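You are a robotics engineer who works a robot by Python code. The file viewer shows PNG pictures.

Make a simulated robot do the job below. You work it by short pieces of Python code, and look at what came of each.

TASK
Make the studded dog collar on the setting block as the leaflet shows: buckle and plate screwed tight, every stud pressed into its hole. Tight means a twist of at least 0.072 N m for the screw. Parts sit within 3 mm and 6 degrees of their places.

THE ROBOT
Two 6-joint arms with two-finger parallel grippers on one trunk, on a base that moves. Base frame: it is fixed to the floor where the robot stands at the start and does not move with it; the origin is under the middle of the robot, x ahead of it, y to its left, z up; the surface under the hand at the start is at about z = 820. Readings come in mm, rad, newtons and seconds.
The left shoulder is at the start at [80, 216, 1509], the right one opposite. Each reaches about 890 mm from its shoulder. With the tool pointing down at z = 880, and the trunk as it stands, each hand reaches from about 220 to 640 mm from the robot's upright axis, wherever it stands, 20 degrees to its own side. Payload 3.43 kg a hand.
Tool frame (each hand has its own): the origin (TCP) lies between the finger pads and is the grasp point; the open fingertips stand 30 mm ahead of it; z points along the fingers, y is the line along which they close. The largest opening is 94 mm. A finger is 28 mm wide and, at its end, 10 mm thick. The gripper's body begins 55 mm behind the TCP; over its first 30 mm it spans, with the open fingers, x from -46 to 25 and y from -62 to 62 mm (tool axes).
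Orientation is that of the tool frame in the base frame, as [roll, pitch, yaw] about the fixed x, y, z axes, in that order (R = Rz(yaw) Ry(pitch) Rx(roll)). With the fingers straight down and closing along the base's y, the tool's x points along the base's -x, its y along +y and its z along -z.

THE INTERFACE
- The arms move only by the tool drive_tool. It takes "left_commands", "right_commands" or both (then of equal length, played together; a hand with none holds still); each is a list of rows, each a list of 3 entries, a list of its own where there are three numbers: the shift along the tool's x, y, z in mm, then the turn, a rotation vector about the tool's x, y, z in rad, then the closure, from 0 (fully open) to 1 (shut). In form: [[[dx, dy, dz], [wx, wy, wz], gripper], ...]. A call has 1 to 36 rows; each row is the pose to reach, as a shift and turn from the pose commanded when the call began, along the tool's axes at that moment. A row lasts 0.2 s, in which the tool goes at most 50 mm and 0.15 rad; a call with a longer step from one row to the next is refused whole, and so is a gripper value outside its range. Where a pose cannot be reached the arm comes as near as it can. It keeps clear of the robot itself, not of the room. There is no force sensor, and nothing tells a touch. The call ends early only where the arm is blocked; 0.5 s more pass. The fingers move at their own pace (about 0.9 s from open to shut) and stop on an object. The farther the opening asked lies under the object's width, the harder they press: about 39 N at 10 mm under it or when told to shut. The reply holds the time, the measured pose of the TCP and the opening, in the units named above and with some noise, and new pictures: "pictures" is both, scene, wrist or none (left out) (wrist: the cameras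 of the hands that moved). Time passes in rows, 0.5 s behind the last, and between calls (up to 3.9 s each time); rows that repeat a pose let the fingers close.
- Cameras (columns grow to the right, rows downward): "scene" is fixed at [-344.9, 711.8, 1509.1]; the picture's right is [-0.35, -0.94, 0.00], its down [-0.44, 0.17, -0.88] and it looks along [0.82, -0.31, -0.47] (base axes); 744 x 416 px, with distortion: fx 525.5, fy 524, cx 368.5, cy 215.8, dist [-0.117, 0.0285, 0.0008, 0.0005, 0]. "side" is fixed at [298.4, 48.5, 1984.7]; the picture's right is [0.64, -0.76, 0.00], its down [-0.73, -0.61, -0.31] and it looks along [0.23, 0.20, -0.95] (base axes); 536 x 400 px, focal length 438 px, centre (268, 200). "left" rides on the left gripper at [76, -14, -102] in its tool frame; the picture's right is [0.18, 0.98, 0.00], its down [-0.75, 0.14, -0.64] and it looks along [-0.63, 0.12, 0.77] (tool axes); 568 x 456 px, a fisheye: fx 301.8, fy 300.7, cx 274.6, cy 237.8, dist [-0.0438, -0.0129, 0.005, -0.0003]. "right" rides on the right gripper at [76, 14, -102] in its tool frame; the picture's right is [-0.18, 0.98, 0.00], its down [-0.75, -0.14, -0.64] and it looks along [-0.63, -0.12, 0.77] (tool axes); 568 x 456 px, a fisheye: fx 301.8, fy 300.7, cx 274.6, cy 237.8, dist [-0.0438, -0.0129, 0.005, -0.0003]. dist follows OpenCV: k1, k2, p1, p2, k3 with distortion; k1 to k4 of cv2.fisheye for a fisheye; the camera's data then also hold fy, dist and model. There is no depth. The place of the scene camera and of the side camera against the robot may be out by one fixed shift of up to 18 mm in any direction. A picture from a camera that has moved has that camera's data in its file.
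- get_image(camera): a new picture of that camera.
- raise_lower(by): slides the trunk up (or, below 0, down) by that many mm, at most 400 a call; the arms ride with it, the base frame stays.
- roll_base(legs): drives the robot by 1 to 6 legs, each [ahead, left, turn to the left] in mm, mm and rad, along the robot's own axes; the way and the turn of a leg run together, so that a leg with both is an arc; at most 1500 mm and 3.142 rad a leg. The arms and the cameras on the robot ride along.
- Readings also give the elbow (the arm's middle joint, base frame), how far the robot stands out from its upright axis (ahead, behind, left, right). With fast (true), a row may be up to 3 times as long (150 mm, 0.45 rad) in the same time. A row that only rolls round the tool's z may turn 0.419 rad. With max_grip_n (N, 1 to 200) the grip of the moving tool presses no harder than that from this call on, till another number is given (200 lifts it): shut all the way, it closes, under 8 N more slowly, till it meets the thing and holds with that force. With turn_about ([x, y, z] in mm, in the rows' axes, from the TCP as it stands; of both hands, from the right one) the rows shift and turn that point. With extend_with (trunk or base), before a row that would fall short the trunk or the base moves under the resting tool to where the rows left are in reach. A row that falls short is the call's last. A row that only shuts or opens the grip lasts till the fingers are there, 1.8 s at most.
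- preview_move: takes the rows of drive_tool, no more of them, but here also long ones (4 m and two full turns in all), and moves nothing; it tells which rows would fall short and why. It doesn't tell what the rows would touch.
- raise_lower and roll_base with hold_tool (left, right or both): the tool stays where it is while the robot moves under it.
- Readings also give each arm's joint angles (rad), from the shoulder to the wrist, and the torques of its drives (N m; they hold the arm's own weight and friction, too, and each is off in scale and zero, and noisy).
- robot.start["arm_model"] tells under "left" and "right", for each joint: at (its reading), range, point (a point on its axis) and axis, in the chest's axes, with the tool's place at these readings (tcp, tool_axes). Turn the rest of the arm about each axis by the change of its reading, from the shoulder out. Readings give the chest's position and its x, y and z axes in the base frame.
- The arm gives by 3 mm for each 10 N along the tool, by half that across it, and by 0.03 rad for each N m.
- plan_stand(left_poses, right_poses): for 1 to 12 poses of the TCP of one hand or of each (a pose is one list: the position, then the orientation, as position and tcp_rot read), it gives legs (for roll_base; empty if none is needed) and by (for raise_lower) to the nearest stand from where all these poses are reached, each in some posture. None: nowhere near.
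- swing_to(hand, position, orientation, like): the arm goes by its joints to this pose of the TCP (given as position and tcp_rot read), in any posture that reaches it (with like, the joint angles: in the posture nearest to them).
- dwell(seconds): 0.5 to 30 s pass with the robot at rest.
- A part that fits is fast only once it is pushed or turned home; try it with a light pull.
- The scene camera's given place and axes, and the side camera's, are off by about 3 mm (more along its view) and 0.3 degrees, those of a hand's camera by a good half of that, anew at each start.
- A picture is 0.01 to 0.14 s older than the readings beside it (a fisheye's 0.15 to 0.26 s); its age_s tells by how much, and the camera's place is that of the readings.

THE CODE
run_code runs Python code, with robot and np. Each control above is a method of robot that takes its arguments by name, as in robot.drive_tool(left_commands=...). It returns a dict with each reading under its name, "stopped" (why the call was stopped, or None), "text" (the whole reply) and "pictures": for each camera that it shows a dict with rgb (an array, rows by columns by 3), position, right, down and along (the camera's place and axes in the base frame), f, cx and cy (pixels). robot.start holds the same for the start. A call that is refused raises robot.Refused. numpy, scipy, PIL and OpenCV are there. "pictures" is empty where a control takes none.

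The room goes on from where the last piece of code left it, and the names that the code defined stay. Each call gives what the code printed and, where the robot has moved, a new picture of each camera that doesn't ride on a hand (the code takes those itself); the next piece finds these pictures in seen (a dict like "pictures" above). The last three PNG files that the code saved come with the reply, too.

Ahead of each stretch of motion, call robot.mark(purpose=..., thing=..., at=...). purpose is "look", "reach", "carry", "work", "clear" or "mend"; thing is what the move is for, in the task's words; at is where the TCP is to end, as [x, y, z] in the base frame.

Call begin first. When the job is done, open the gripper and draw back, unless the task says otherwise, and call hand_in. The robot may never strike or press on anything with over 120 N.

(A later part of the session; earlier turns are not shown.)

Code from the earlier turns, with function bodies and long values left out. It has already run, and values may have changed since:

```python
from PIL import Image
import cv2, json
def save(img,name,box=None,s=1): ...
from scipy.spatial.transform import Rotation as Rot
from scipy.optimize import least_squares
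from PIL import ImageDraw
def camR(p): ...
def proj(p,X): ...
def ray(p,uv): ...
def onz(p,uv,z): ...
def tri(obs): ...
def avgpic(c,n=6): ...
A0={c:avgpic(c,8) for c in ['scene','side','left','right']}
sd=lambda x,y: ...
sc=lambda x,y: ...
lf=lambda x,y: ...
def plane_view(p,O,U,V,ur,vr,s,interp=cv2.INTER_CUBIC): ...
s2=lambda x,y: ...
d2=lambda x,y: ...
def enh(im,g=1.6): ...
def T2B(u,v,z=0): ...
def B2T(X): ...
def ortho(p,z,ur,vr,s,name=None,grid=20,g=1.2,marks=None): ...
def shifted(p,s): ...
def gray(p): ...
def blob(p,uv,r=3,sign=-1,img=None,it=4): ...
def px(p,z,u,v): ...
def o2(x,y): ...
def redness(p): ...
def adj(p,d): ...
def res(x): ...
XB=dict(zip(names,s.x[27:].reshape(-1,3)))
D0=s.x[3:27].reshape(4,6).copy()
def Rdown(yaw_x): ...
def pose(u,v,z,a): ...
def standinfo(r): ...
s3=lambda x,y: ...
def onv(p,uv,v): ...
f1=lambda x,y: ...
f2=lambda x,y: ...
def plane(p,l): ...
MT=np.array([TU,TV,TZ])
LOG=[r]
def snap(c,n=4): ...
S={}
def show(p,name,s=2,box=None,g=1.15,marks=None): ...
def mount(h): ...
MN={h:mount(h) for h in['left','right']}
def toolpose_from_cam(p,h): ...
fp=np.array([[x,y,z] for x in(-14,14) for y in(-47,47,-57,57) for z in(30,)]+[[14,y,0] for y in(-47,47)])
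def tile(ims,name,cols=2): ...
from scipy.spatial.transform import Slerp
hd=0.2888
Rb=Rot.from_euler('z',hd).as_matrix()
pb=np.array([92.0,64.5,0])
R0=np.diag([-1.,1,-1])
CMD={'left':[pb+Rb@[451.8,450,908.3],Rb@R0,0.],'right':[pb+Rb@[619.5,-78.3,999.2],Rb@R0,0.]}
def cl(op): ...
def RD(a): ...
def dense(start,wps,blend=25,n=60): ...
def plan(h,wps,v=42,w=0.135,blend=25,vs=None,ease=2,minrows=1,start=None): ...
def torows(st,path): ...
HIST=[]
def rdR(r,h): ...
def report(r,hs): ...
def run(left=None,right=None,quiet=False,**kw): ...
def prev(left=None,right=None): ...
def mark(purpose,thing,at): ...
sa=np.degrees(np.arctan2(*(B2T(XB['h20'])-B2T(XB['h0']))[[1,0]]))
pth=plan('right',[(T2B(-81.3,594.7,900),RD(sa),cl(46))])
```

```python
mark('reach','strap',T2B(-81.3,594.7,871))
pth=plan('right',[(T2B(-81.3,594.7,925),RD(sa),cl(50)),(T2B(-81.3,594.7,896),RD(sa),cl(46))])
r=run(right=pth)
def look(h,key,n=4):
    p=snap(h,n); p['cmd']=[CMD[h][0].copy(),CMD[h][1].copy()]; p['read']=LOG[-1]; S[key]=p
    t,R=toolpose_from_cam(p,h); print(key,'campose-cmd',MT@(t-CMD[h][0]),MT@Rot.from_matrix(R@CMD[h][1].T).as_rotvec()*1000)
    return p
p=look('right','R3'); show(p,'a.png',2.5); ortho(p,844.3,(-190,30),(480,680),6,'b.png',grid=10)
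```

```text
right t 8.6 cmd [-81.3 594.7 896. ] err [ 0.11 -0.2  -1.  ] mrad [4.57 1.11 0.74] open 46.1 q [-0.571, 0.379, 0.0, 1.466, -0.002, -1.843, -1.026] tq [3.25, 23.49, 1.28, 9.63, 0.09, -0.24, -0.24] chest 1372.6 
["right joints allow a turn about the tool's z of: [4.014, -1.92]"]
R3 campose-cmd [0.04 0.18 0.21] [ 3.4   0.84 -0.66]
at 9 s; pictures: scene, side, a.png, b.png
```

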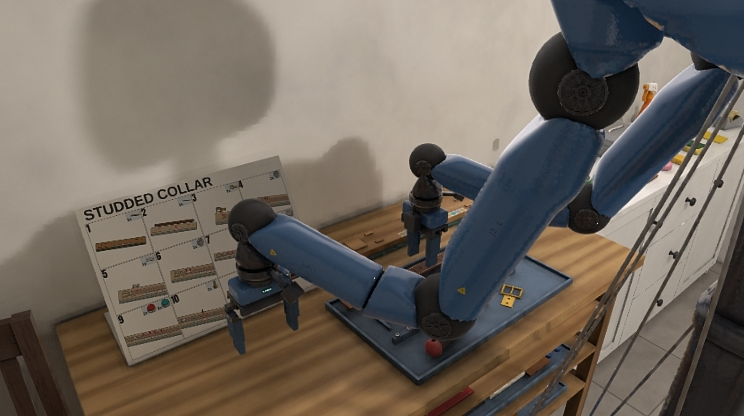

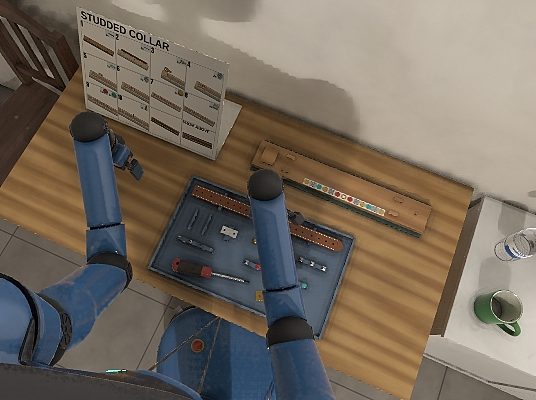

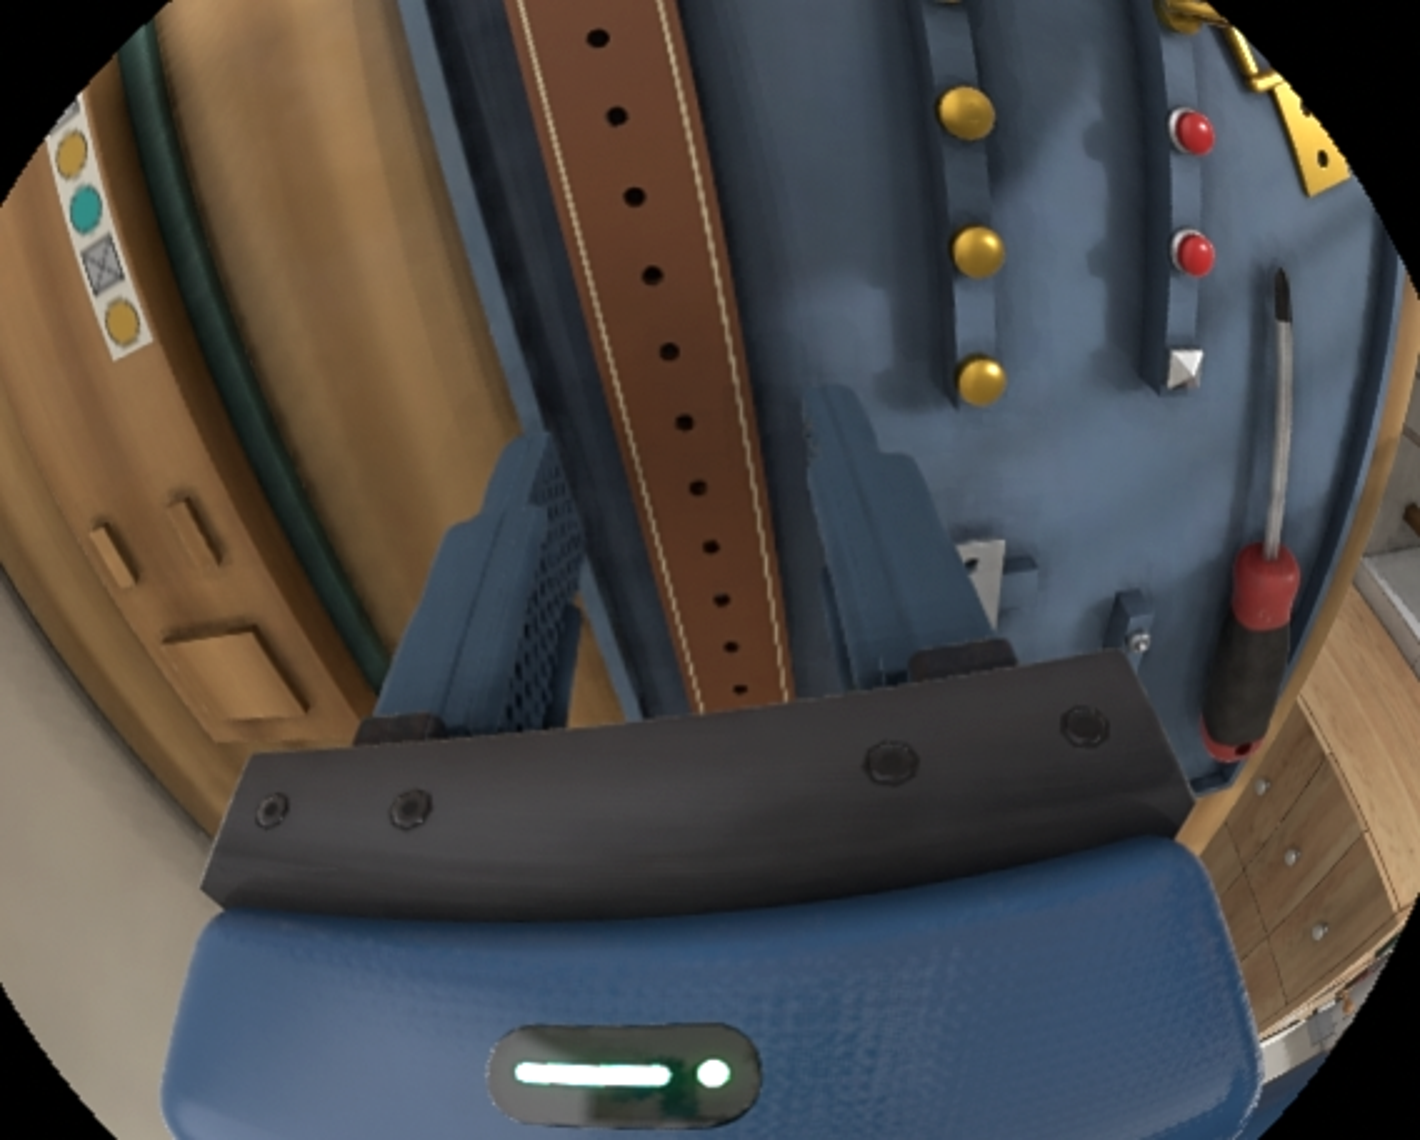

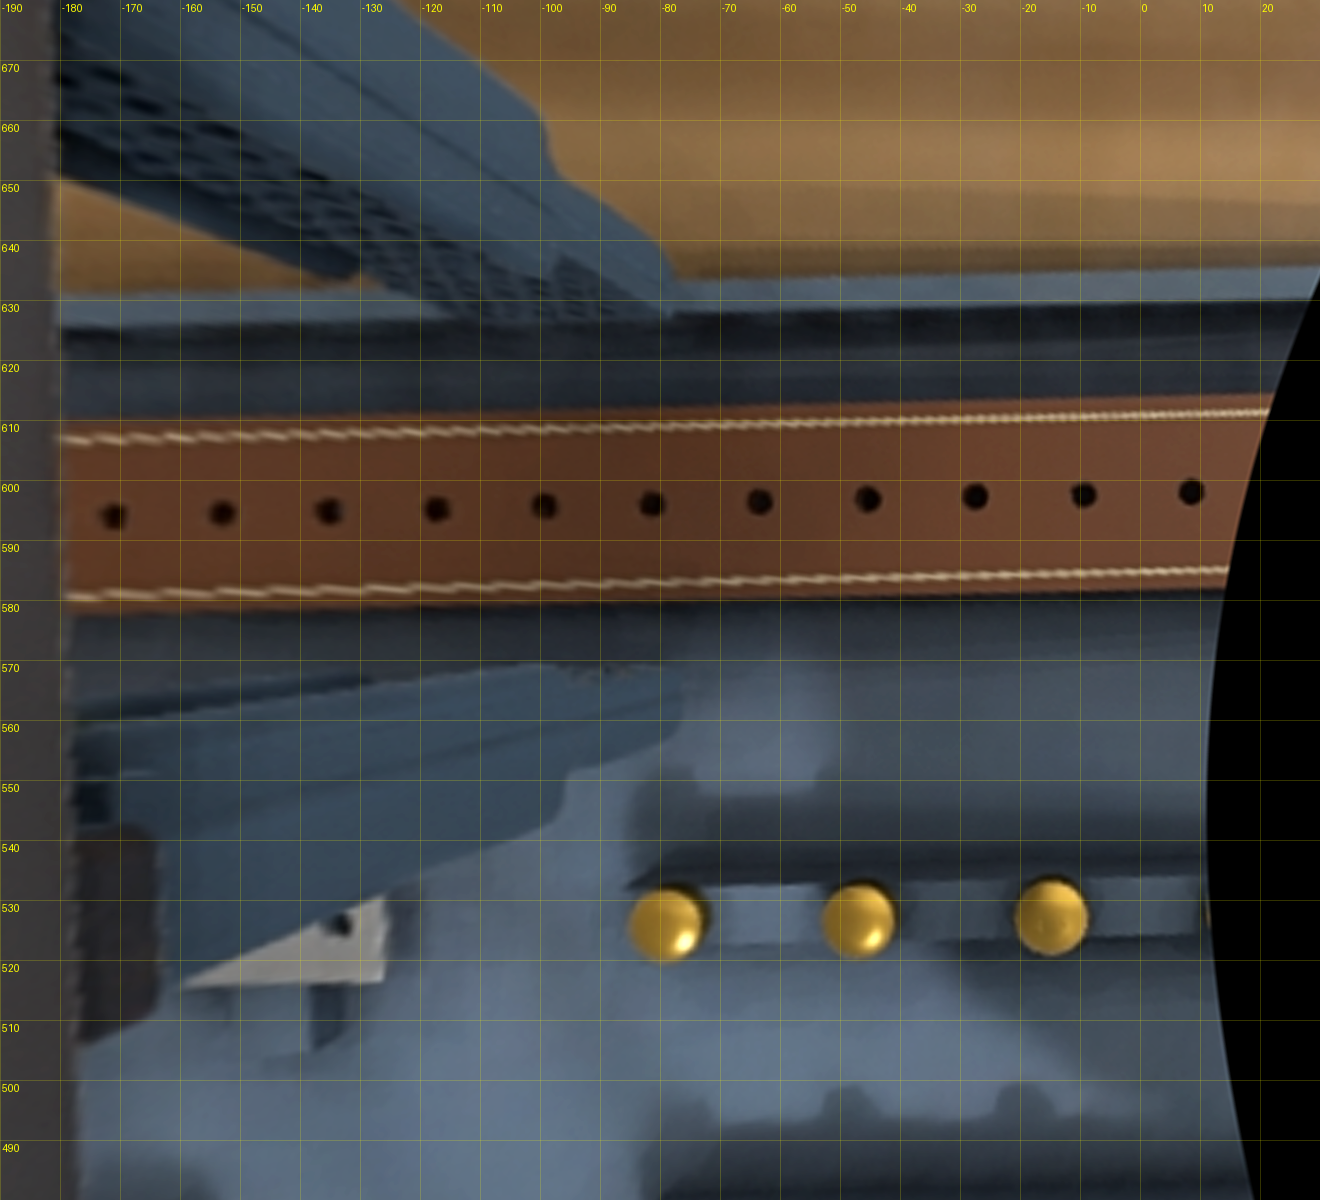

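```python
pth=plan('right',[(T2B(-81.3,595.4,870.8),RD(1.33),cl(42))],v=20)
r=run(right=pth)
r=run(right=[[CMD['right'][0],CMD['right'][1],cl(18)]])
p=look('right','R4'); show(p,'a.png',2.5); ortho(p,844.3,(-170,20),(540,650),8,'b.png',grid=10,g=1.6)
```

```text
right t 9.9 cmd [-81.3 595.4 870.8] err [-1.65  0.89 -1.1 ] mrad [ 0.62 -0.99  3.11] open 43.1 q [-0.572, 0.377, 0.0, 1.389, 0.0, -1.765, -1.026] tq [2.86, 23.65, 0.57, 9.55, -0.06, -0.02, -0.25] chest 1372.6 
["right joints allow a turn about the tool's z of: [4.014, -1.92]"]
right t 10.6 cmd [-81.3 595.4 870.8] err [-0.79 -0.42 -1.2 ] mrad [ 0.62 -0.99  3.11] open 31.5 q [-0.572, 0.377, 0.0, 1.389, -0.002, -1.766, -1.026] tq [3.07, 23.13, 0.56, 9.51, -0.04, -0.17, -0.27] chest 1372.6 
["right joints allow a turn about the tool's z of: [4.014, -1.92]"]
R4 campose-cmd [-1.08 -0.03 -1.07] [-1.82  0.72  2.71]
at 11 s; pictures: scene, side, a.png, b.png
```

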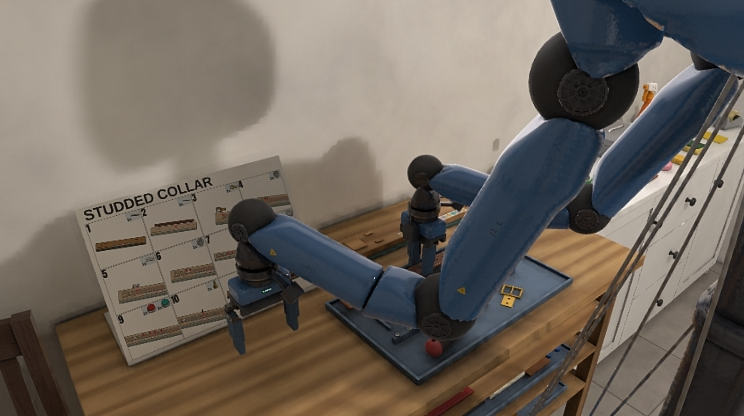

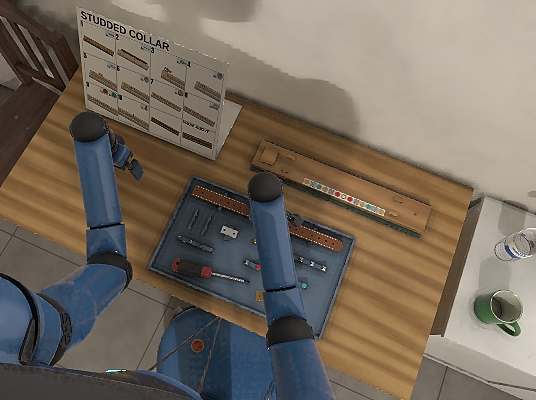

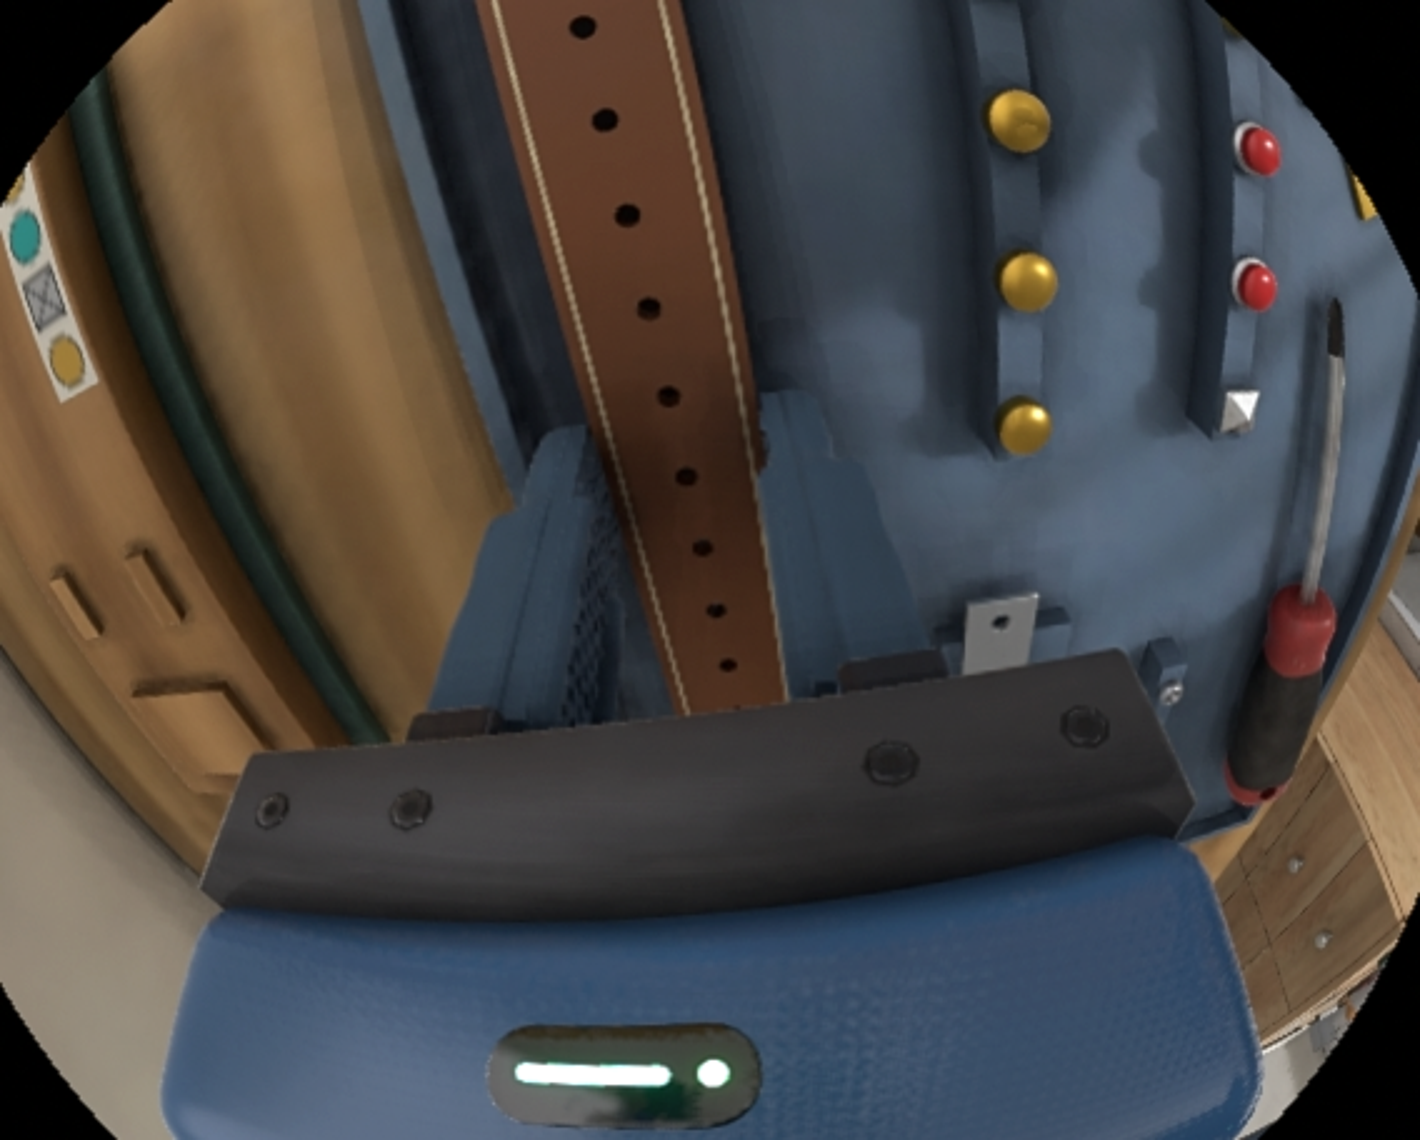

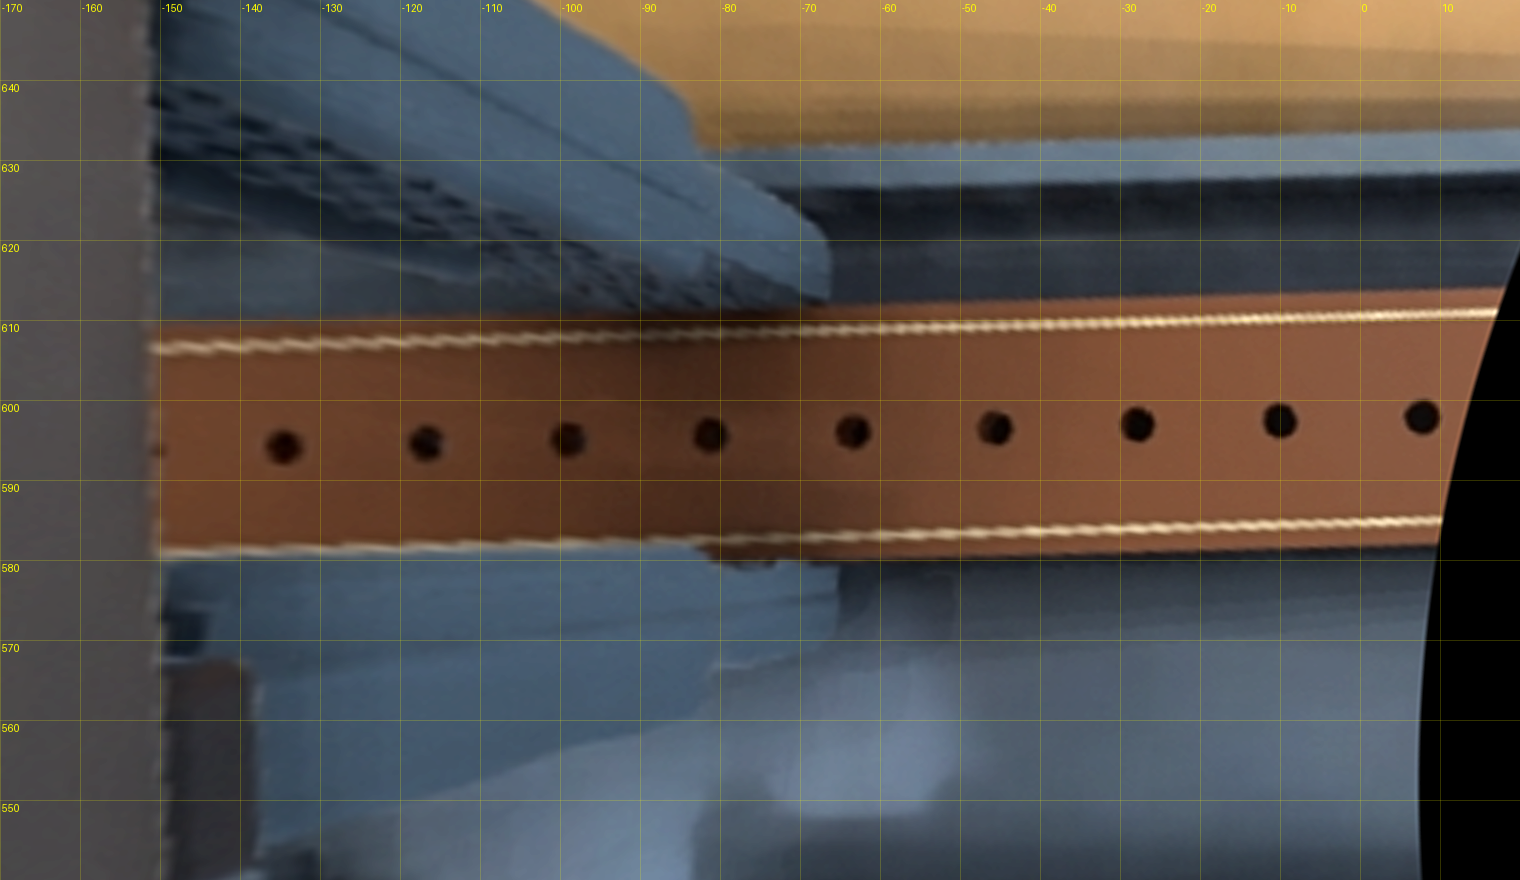

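```python
MC={h:dict(MN[h]) for h in MN}
def tcam(p): q=dict(MC[p['cam']]); q['rgb']=p['rgb']; return q
def patch(p,C,U,V,R,s=8):
    a=np.arange(-R,R+1e-9,1/s); uu,vv=np.meshgrid(a,a)
    m=proj(p,np.asarray(C,float)+uu[...,None]*U+vv[...,None]*V).astype(np.float32)
    ok=(m[...,0]>0)&(m[...,0]<p['rgb'].shape[1]-1)&(m[...,1]>0)&(m[...,1]<p['rgb'].shape[0]-1)
    return cv2.remap(p['rgb'].astype(np.float32),m[...,0],m[...,1],cv2.INTER_LINEAR),uu,vv,ok.all()
def disc(p,C,U,V,rad,feat=None,search=3.,out=1.3):
    # centre of a disc of known radius on the plane (C,U,V); feat(img)-> high inside
    C=np.array(C,float); feat=feat or (lambda a:-a[...,0])
    for it in range(3):
        im,uu,vv,ok=patch(p,C,U,V,rad+out+(search if it==0 else .5))
        if not ok: return None
        f=feat(im); d=np.hypot(uu,vv)
        if it==0:
            a=np.arange(-(rad+out),rad+out+1e-9,1/8); dd=np.hypot(*np.meshgrid(a,a))
            k=(dd<rad)/np.sum(dd<rad)-((dd>=rad)&(dd<rad+out))/np.sum((dd>=rad)&(dd<rad+out))
            c=cv2.filter2D(f,-1,k.astype(np.float32)); c[(np.abs(uu)>search)|(np.abs(vv)>search)]=-1e9
            i=np.unravel_index(c.argmax(),c.shape); C=C+uu[i]*U+vv[i]*V
        else:
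            hi=np.median(f[d<rad*.6]); lo=np.median(f[(d>rad+out*.5)&(d<rad+out)])
            if hi-lo<6: return None
            w=np.clip(((f-lo)/(hi-lo)-.3)/.4,0,1)*(d<rad+out*.7)
            C=C+(w*uu).sum()/w.sum()*U+(w*vv).sum()/w.sum()*V
    return C
HU=np.r_[-201.,-184.,-158.,-130.,np.arange(-108,109,18.),134,154,174,194]
EX,EY,EZ=np.eye(3)
def strap_in_tool(p,g0,idx,verbose=True):
    c=tcam(p); o=[]
    for i in idx:
        C=disc(c,np.array(g0)+HU[i]*EX,EX,EY,2.1)
        if C is not None: o.append((i,proj(c,C)))
    ii=np.array([a for a,b in o]);uv=np.array([b for a,b in o])
    f=lambda x:(proj(c,x[:3]+HU[ii,None]*np.array([1,x[3],x[4]])/np.sqrt(1+x[3]**2+x[4]**2))-uv).ravel()
    s=least_squares(f,np.r_[g0,0,0]); 
    if verbose: print('strap',ii,s.x[:3],s.x[3:]*1000,'rms',np.sqrt(np.mean(s.fun**2)))
    return s.x
st4=strap_in_tool(S['R4'],[0,0,26],range(7,16)); st3=strap_in_tool(S['R3'],[0,-1,52],range(6,16))
mark('carry','strap',T2B(90.5,761,876))
pth=plan('right',[(T2B(-81.3,595.4,912),RD(1.33),None),(T2B(90.5,761,912),RD(0),None),(T2B(90.5,761,890),RD(0),None)],v=35,blend=20)
prev(right=pth)
r=run(right=pth)
p=look('right','R5'); show(p,'a.png',2.5); st5=strap_in_tool(p,[0,0,26],range(7,16))
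```

```text
strap [ 7  8  9 10 11 12 13 14] [ 0.36 -0.37 26.94] [-0.53 -0.03] rms 0.07573938700212506
strap [ 6  7  8  9 10 11 12 13 14 15] [-0.11 -1.   52.15] [ 1.91 -2.82] rms 0.08829840587051031
preview 10 rows: every row is in reach
right t 13.1 cmd [ 90.5 761.  890. ] err [-2.21  0.65  0.4 ] mrad [-0.59 -1.    2.33] open 31.5 q [-0.161, 0.705, 0.0, 0.901, -0.003, -1.606, -1.414] tq [3.18, 30.38, 0.88, 9.35, -0.21, -0.08, -0.21] chest 1372.6 
["right joints allow a turn about the tool's z of: [4.363, -1.571]"]
R5 campose-cmd [-0.65 -1.18  1.25] [ 0.56 -3.37  3.06]
strap [ 7  8  9 10 11 12 13 14] [ 0.38 -0.23 26.73] [-0.09 -3.81] rms 0.12794206751179688
at 13 s; pictures: scene, side, a.png
```

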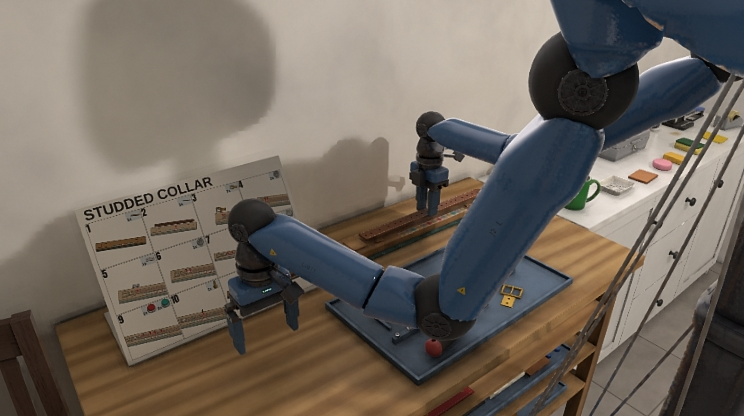

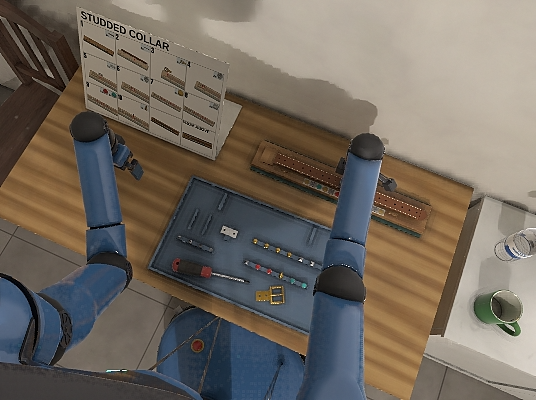

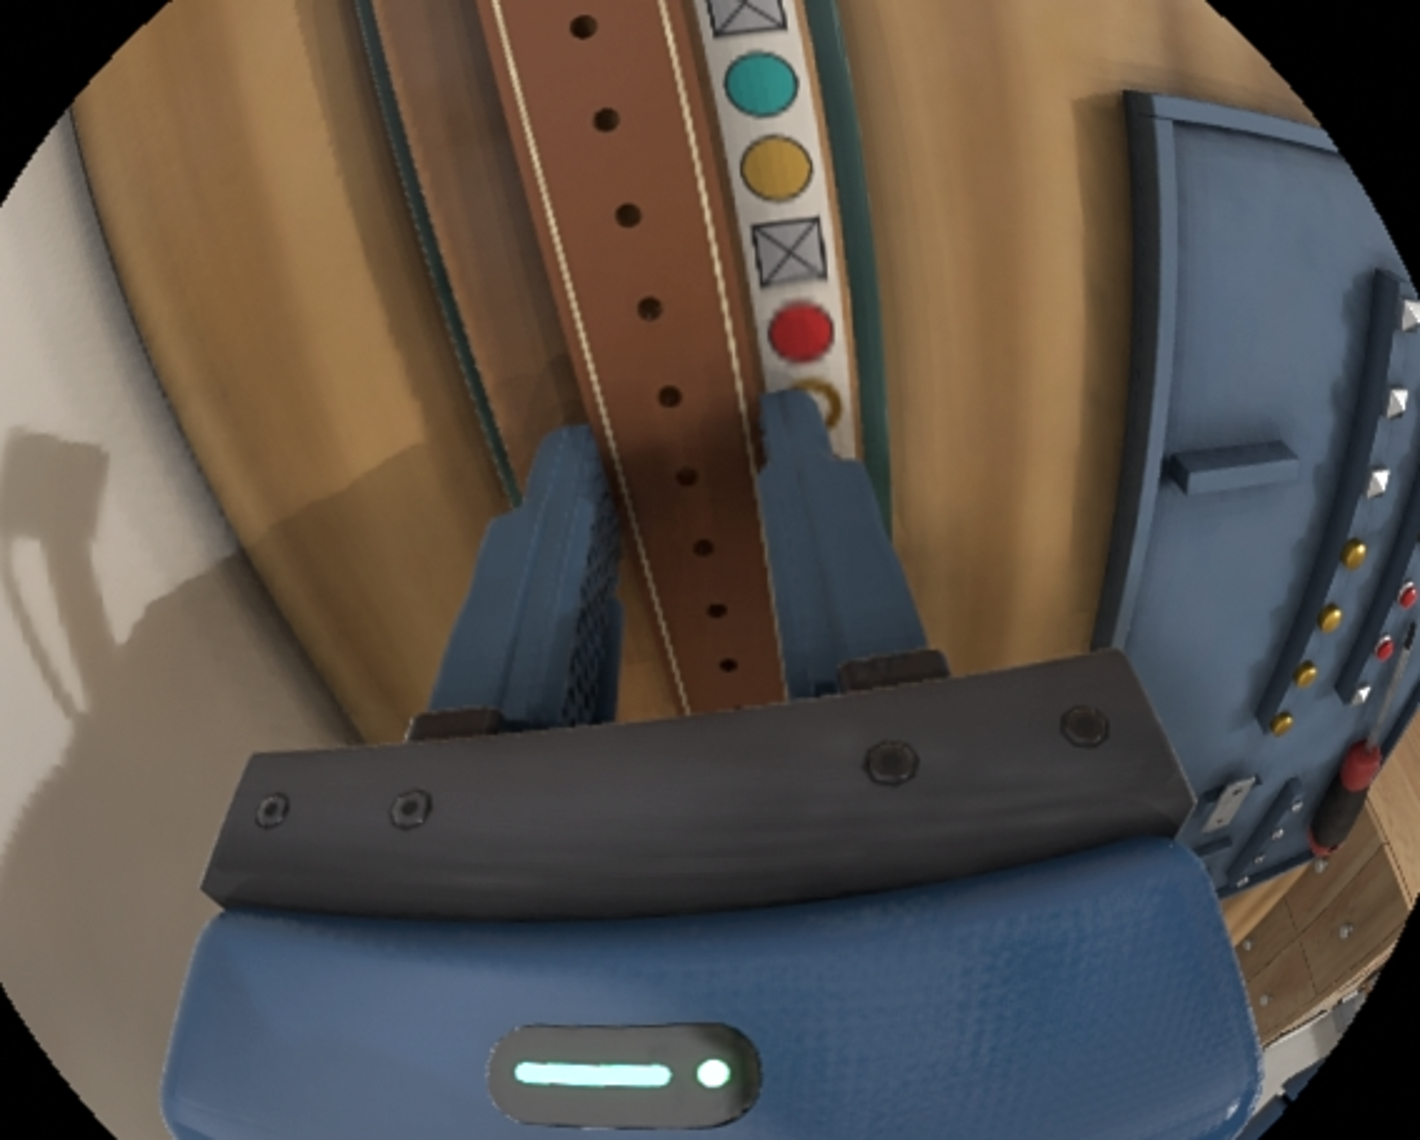

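```python
def tview(p,z,xr,yr,s,name=None,grid=10,g=1.4,marks=None):
    im=enh(plane_view(tcam(p),[0,0,z],EX,-EY,xr,(-yr[1],-yr[0]),s),g)
    I=Image.fromarray(im); d=ImageDraw.Draw(I,'RGBA')
    if grid:
        for u in np.arange(np.ceil(xr[0]/grid)*grid,xr[1],grid):
            x=(u-xr[0])*s; d.line([x,0,x,I.height],fill=(255,255,0,60)); d.text((x+2,2),'%g'%u,fill=(255,255,0,255))
        for v in np.arange(np.ceil(yr[0]/grid)*grid,yr[1],grid):
            y=(v-yr[0])*s; d.line([0,y,I.width,y],fill=(255,255,0,60)); d.text((2,y+2),'%g'%v,fill=(255,255,0,255))
    if marks is not None:
        for m in marks:
            x=(m[0]-xr[0])*s;y=(m[1]-yr[0])*s; d.line([x-6,y,x+6,y],fill=(0,255,0,255)); d.line([x,y-6,x,y+6],fill=(0,255,0,255))
    if name: I.save(name)
    return I
def edge(c,C,U,V,xs,half=2.5,ch=2,sign=1,wid=1.5):
    # edge position across V at stations xs along U
    out=[]
    for x in xs:
        a=np.arange(-half,half+1e-9,.05); b=np.arange(-wid,wid+1e-9,.25)
        X=np.asarray(C,float)+(x+b)[None,:,None]*U+a[:,None,None]*V
        m=proj(c,X).astype(np.float32); im=cv2.remap(c['rgb'].astype(np.float32),m[...,0],m[...,1],cv2.INTER_LINEAR)
        f=(im[...,ch] if np.isscalar(ch) else im@np.array(ch,float)).mean(1)
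        from scipy.ndimage import gaussian_filter1d as gf
        g=gf(f,5,order=1,mode='nearest')*sign if sign else gf(f,5,mode='nearest')-np.median(f)
        i=g.argmax(); w=np.clip(g-.5*g[i],0,None)*(np.abs(a-a[i])<1); out.append((x,(w*a).sum()/max(w.sum(),1e-9),g[i]))
    return np.array(out)
CARD={-6:'g',-4:'t',-3:'g',-1:'r',1:'r',3:'g',4:'t',6:'g'}
def cardfeat(k): return (lambda a:-a[...,2]) if k in'gr' else (lambda a:-a[...,0])
c=tcam(S['R5']); o=[]
for k in(1,3,4):
    C=disc(c,[18*k+1,28.5,45.5],EX,EY,7,cardfeat(CARD[k]),out=1.2); print(k,C); o.append((k,proj(c,C)))
f=lambda x:np.ravel([proj(c,x[:3]+18*k*np.array([1,x[3],0]))-uv for k,uv in o])
s=least_squares(f,[0,28,45,0]);print(s.x[:3],s.x[3]*1000,s.fun)
zc=s.x[2]
for nm,y,sg,ch,xs in[('card in',s.x[1]-9,1,2,np.arange(10,92,4.)),('card out',s.x[1]+9,-1,2,np.arange(-4,90,4.)),('back',s.x[1]-28.6-40,1,0,np.arange(0,92,4.))]:
    e=edge(c,[0,y,zc],EX,EY,xs,ch=ch,sign=sg); k=np.polyfit(e[:,0],e[:,1]+y,1); print(nm,k[0]*1000,k[1],np.std(e[:,1]+y-np.polyval(k,e[:,0])))
for y,xs in[(-13.3,np.arange(-60,88,4.)),(12.7,np.arange(0,88,4.))]:
    e=edge(c,[0,y,26.7],EX,EY,xs,half=2,ch=1,sign=0,wid=2); k=np.polyfit(e[:,0],e[:,1]+y,1); print('stitch',k[0]*1000,k[1],np.std(e[:,1]+y-np.polyval(k,e[:,0])))
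tview(S['R5'],zc,(-90,100),(-60,60),8,'a.png')
```

```text
1 [19.89 27.15 45.5 ]
3 [55.89 27.28 45.5 ]
4 [73.83 27.33 45.5 ]
[ 1.85 27.11 45.64] 3.373842416542633 [ 0.   -0.02 -0.01  0.05  0.   -0.04]
card in 2.1129843755717506 18.264499202272305 0.02455527499123347
card out 1.0496578126237965 36.401816043698766 0.05288648109907028
back 3.7835397719720962 -41.515766542048 0.03653914421811163
stitch -1.107681470726939 -13.148243246234617 0.013931590296540845
stitch -0.5714278745337393 12.891241159181256 0.014477209399438052
at 13 s; pictures: a.png
```

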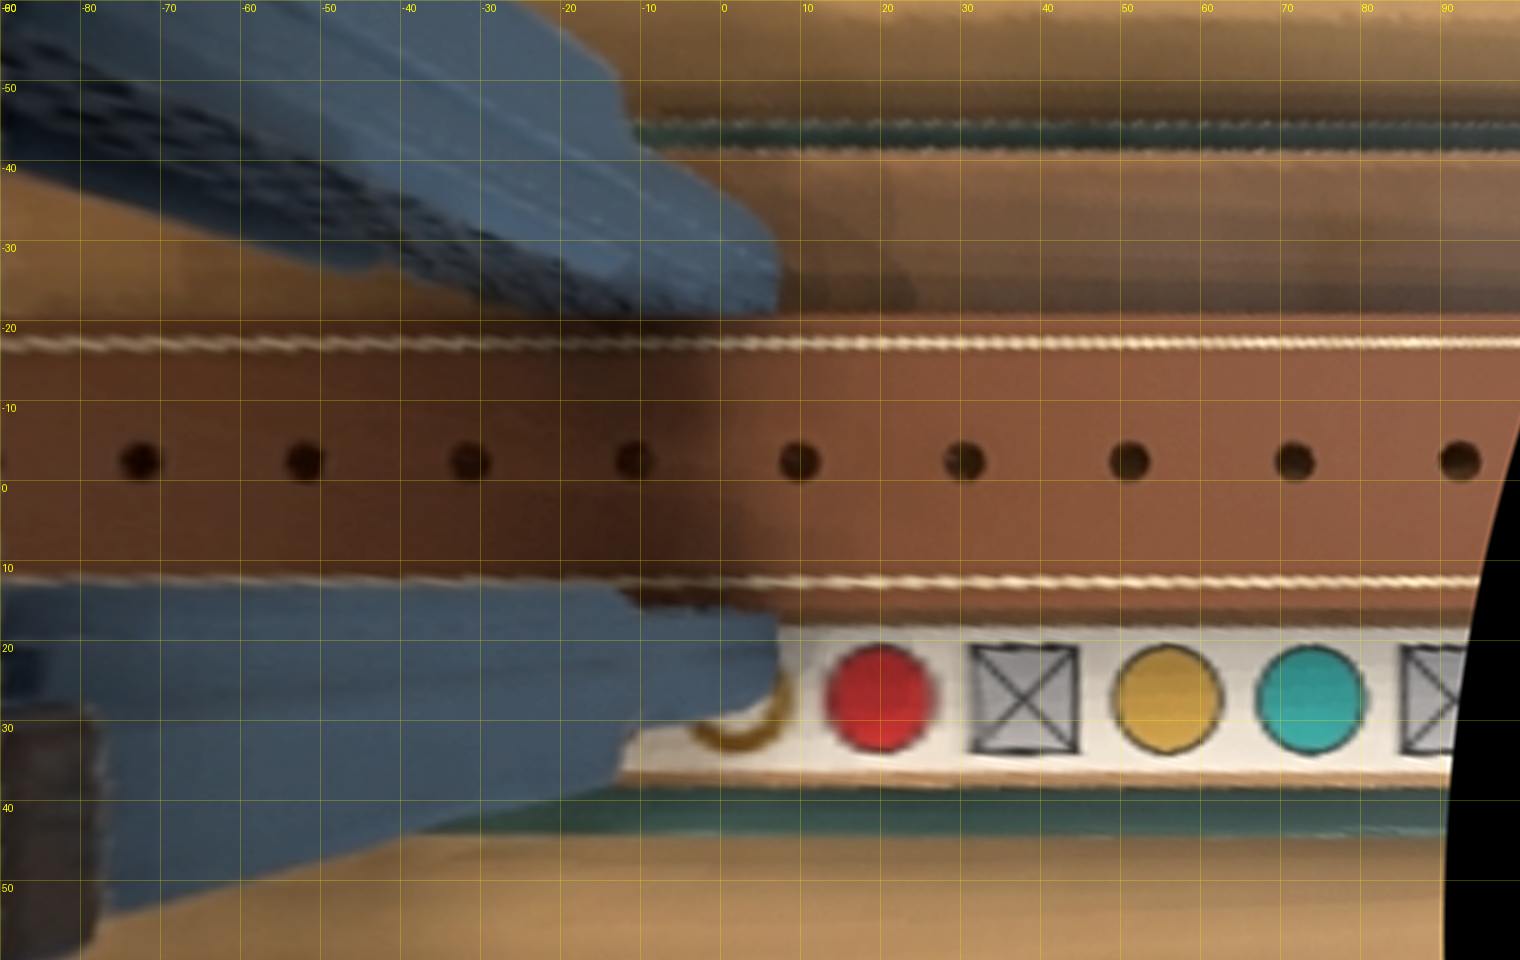

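```python
def step(h,d=(0,0,0),w=(0,0,0),g=None,v=15,minrows=1,quiet=False,**kw):
    p0,Rc,g0=CMD[h]
    pth=plan(h,[(p0+Rc@np.array(d,float),Rc@Rot.from_rotvec(w).as_matrix(),g)],v=v,minrows=minrows,ease=1)
    return run(**{h:pth},quiet=quiet,**kw)
def card_in_tool(p,g0,ks=(1,3,4)):
    c=tcam(p); o=[]
    for k in ks:
        C=disc(c,np.array(g0)+[18*k,0,0],EX,EY,7,cardfeat(CARD[k]),out=1.2)
        if C is not None: o.append((k,proj(c,C)))
    s=least_squares(lambda x:np.ravel([proj(c,x[:3]+18*k*np.array([1,x[3],0]))-uv for k,uv in o]),np.r_[g0,0]); x=s.x
    L=[]
    for y,sg,ch,xs in[(x[1]-9,1,2,np.arange(14,88,3.)),(x[1]+9,-1,2,np.arange(14,88,3.)),(x[1]-68.8,1,0,np.arange(14,88,3.))]:
        e=edge(c,[0,y,x[2]],EX,EY,xs,ch=ch,sign=sg,half=2); k=np.polyfit(e[:,0],e[:,1]+y,1); L.append((k[0]*1000,k[1]))
    print('card',x[:3],x[3]*1000,np.ravel(L)); return x,np.array(L)
step('right',(1.5,-1.35,4.0),(0,0,0.0028))
p=look('right','R6'); card_in_tool(p,[0.4,28.6,41.6]); strap_in_tool(p,[0,0,26.8],range(7,15))
```

```text
right t 13.6 cmd [ 92.   762.35 886.  ] err [-1.16  1.88 -0.3 ] mrad [-0.59 -1.    5.13] open 31.5 q [-0.157, 0.716, 0.0, 0.867, -0.003, -1.585, -1.417] tq [2.29, 28.93, 0.72, 10.53, 0.03, -0.07, -0.2] chest 1372.6 
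["right joints allow a turn about the tool's z of: [4.363, -1.571]"]
R6 campose-cmd [-0.7  -1.24  0.67] [ 0.15 -4.44  5.02]
card [ 1.94 27.29 43.14] 2.518503851498303 [  1.94  18.41   1.79  36.48   4.13 -41.27]
strap [ 7  8  9 10 11 12 13 14] [ 0.41 -0.21 26.66] [ 0.6 -4.3] rms 0.1369214107821213
at 14 s; pictures: scene, side
```

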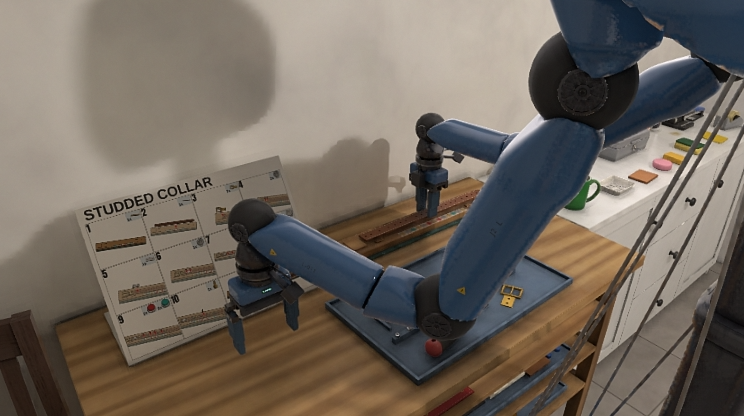

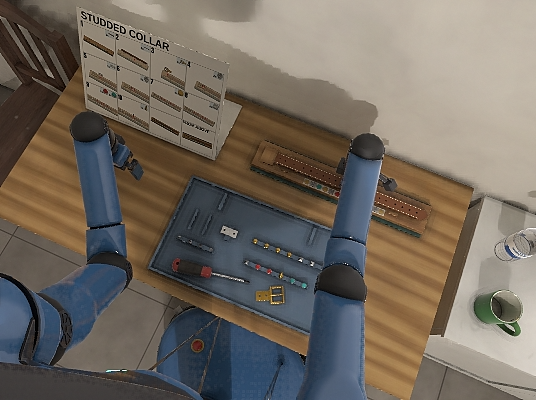

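```python
p=look('right','R6'); card_in_tool(p,[0.4,28.6,41.6]); print(p['age_s'])
print(LOG[-1]['text'])
```

```text
R6 campose-cmd [-0.7  -1.24  0.67] [ 0.15 -4.44  5.02]
card [ 1.93 27.29 43.16] 2.5530428768144358 [  1.95  18.41   1.81  36.48   4.   -41.27]
0.211
time: 13.6
left_position: [397.8, 624.7, 907.0]
left_tcp_rot: [3.141, -0.001, -2.853]
left_opening: 94.2
left_joint angles: [0.562, 0.264, 0.0, 1.672, 0.0, -1.937, -0.562]
left_joint torques: [-0.65, 11.88, 0.51, 4.55, 0.3, 0.05, 0.03]
left_elbow: [192.5, 393.2, 1034.2]
right_position: [758.1, 132.6, 885.7]
right_tcp_rot: [3.141, -0.001, -1.277]
right_opening: 31.5
right_joint angles: [-0.157, 0.716, 0.0, 0.867, -0.003, -1.585, -1.417]
right_joint torques: [2.29, 28.93, 0.72, 10.53, 0.03, -0.07, -0.2]
right_elbow: [469.9, -1.5, 1125.7]
right joints allow a turn about the tool's z of: [4.363, -1.571]
trunk travel left (down, up): [-705.0, 135.0]
robot x, y, heading: [91.0, 63.8, 0.288]
stands out: [705.0, 402.0, 512.0, 373.0]
chest position: [92.7, 65.0, 1372.6]
chest axes: [[0.9582, 0.2861, -0.0005], [-0.2861, 0.9582, -0.0001], [0.0004, 0.0002, 1.0]]
at 14 s; pictures: none, as the robot has not moved
```

```python
def wait(t=0.5,hs=()):
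    r=robot.dwell(seconds=t); LOG.append(r); report(r,hs); return r
wait(0.5,['right'])
p=look('right','R6b'); card_in_tool(p,[0.4,28.6,41.6]); print(p['age_s'])
```

```text
right t 14.1 cmd [ 92.   762.35 886.  ] err [-1.49  1.46 -0.4 ] mrad [-0.59 -1.    5.13] open 31.5 q [-0.157, 0.716, 0.0, 0.869, -0.003, -1.585, -1.415] tq [2.94, 29.45, 1.12, 10.47, 0.0, -0.17, -0.28] chest 1372.6 
R6b campose-cmd [-1.36 -0.16  0.7 ] [-0.1  -3.98  5.25]
card [ 1.35 28.42 40.59] 3.056261296098234 [  1.51  19.6    1.1   37.69   3.2  -40.04]
0.187
at 14 s; pictures: scene, side
```

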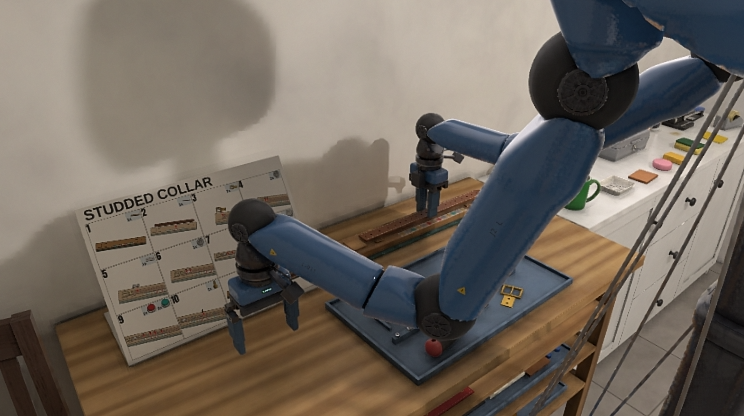

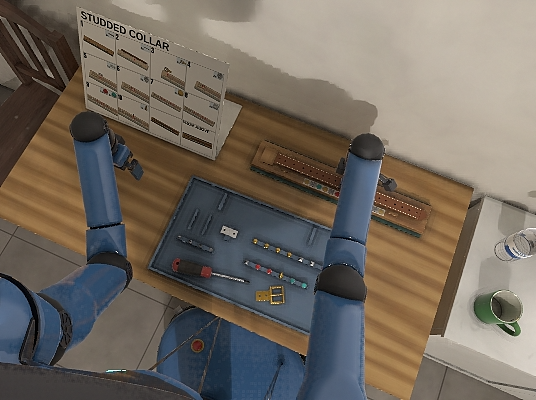

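```python
def settle_look(h,key):
    wait(0.5); return look(h,key)
step('right',(1.1,-0.3,3.0),(0,-0.004,0.003),minrows=2)
p=settle_look('right','R7'); card_in_tool(p,[0.4,28.6,37.6]); strap_in_tool(p,[0,0,26.8],range(7,15))
```

```text
right t 15.0 cmd [ 93.1  762.65 883.  ] err [-0.82  1.15 -0.3 ] mrad [-1.57  3.01 -0.86] open 31.5 q [-0.15, 0.719, 0.0, 0.85, 0.007, -1.571, -1.415] tq [3.16, 31.01, 1.03, 9.87, 0.13, -0.01, -0.21] chest 1372.6 
["right joints allow a turn about the tool's z of: [4.363, -1.571]"]
R7 campose-cmd [-1.17 -0.27  0.21] [-3.07  4.57 -0.87]
card [ 0.03 29.16 37.16] -4.5666603118235685 [ -6.15  20.31  -5.77  38.42 -10.14 -39.33]
strap [ 7  8  9 10 11 12 13 14] [ 0.41 -0.2  26.71] [ 0.61 -3.44] rms 0.10185039883177767
at 15 s; pictures: scene, side
```

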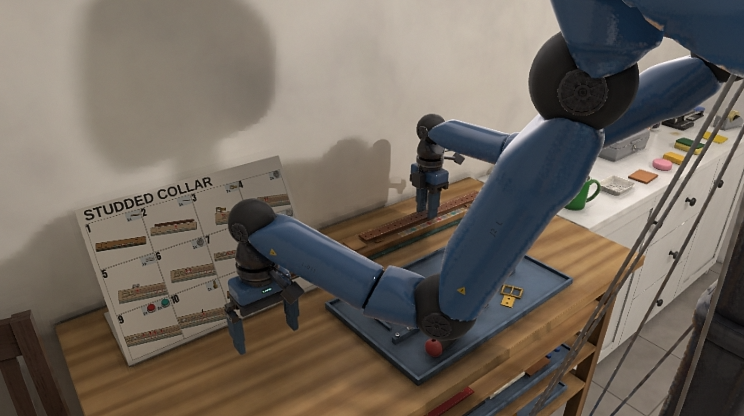

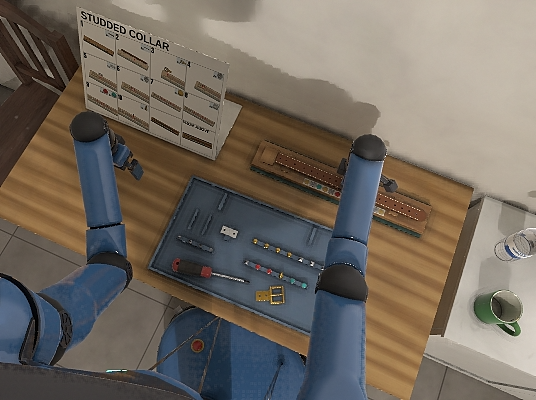

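```python
step('right',(-0.3,0.55,1.0),(0,0.0,-0.005),minrows=2)
p=settle_look('right','R8'); card_in_tool(p,[0.4,28.6,36.2]); strap_in_tool(p,[0,0,26.8],range(7,15))
q=adj(snap('side'),D0[1]); ortho(q,855,(-190,330),(700,830),3.3,'a.png')
q=adj(snap('scene'),D0[0]); show(q,'b.png',8,(320,170,500,270),1.6)
```

```text
right t 15.9 cmd [ 92.79 762.1  882.  ] err [-0.82  0.33 -0.5 ] mrad [-3.61  3.    2.15] open 31.5 q [-0.152, 0.717, 0.0, 0.85, 0.007, -1.569, -1.422] tq [2.93, 30.74, 1.16, 9.67, -0.09, -0.11, -0.24] chest 1372.6 
["right joints allow a turn about the tool's z of: [4.363, -1.571]"]
R8 campose-cmd [-1.03 -0.43  1.41] [-3.78  2.03  2.27]
card [ 0.42 28.48 36.4 ] 4.981333561167022 [  3.02  19.66   3.68  37.74  -0.77 -39.95]
strap [ 7  8  9 10 11 12 13 14] [ 0.4  -0.2  26.75] [ 0.57 -2.82] rms 0.1056394290568056
at 16 s; pictures: scene, side, a.png, b.png
```

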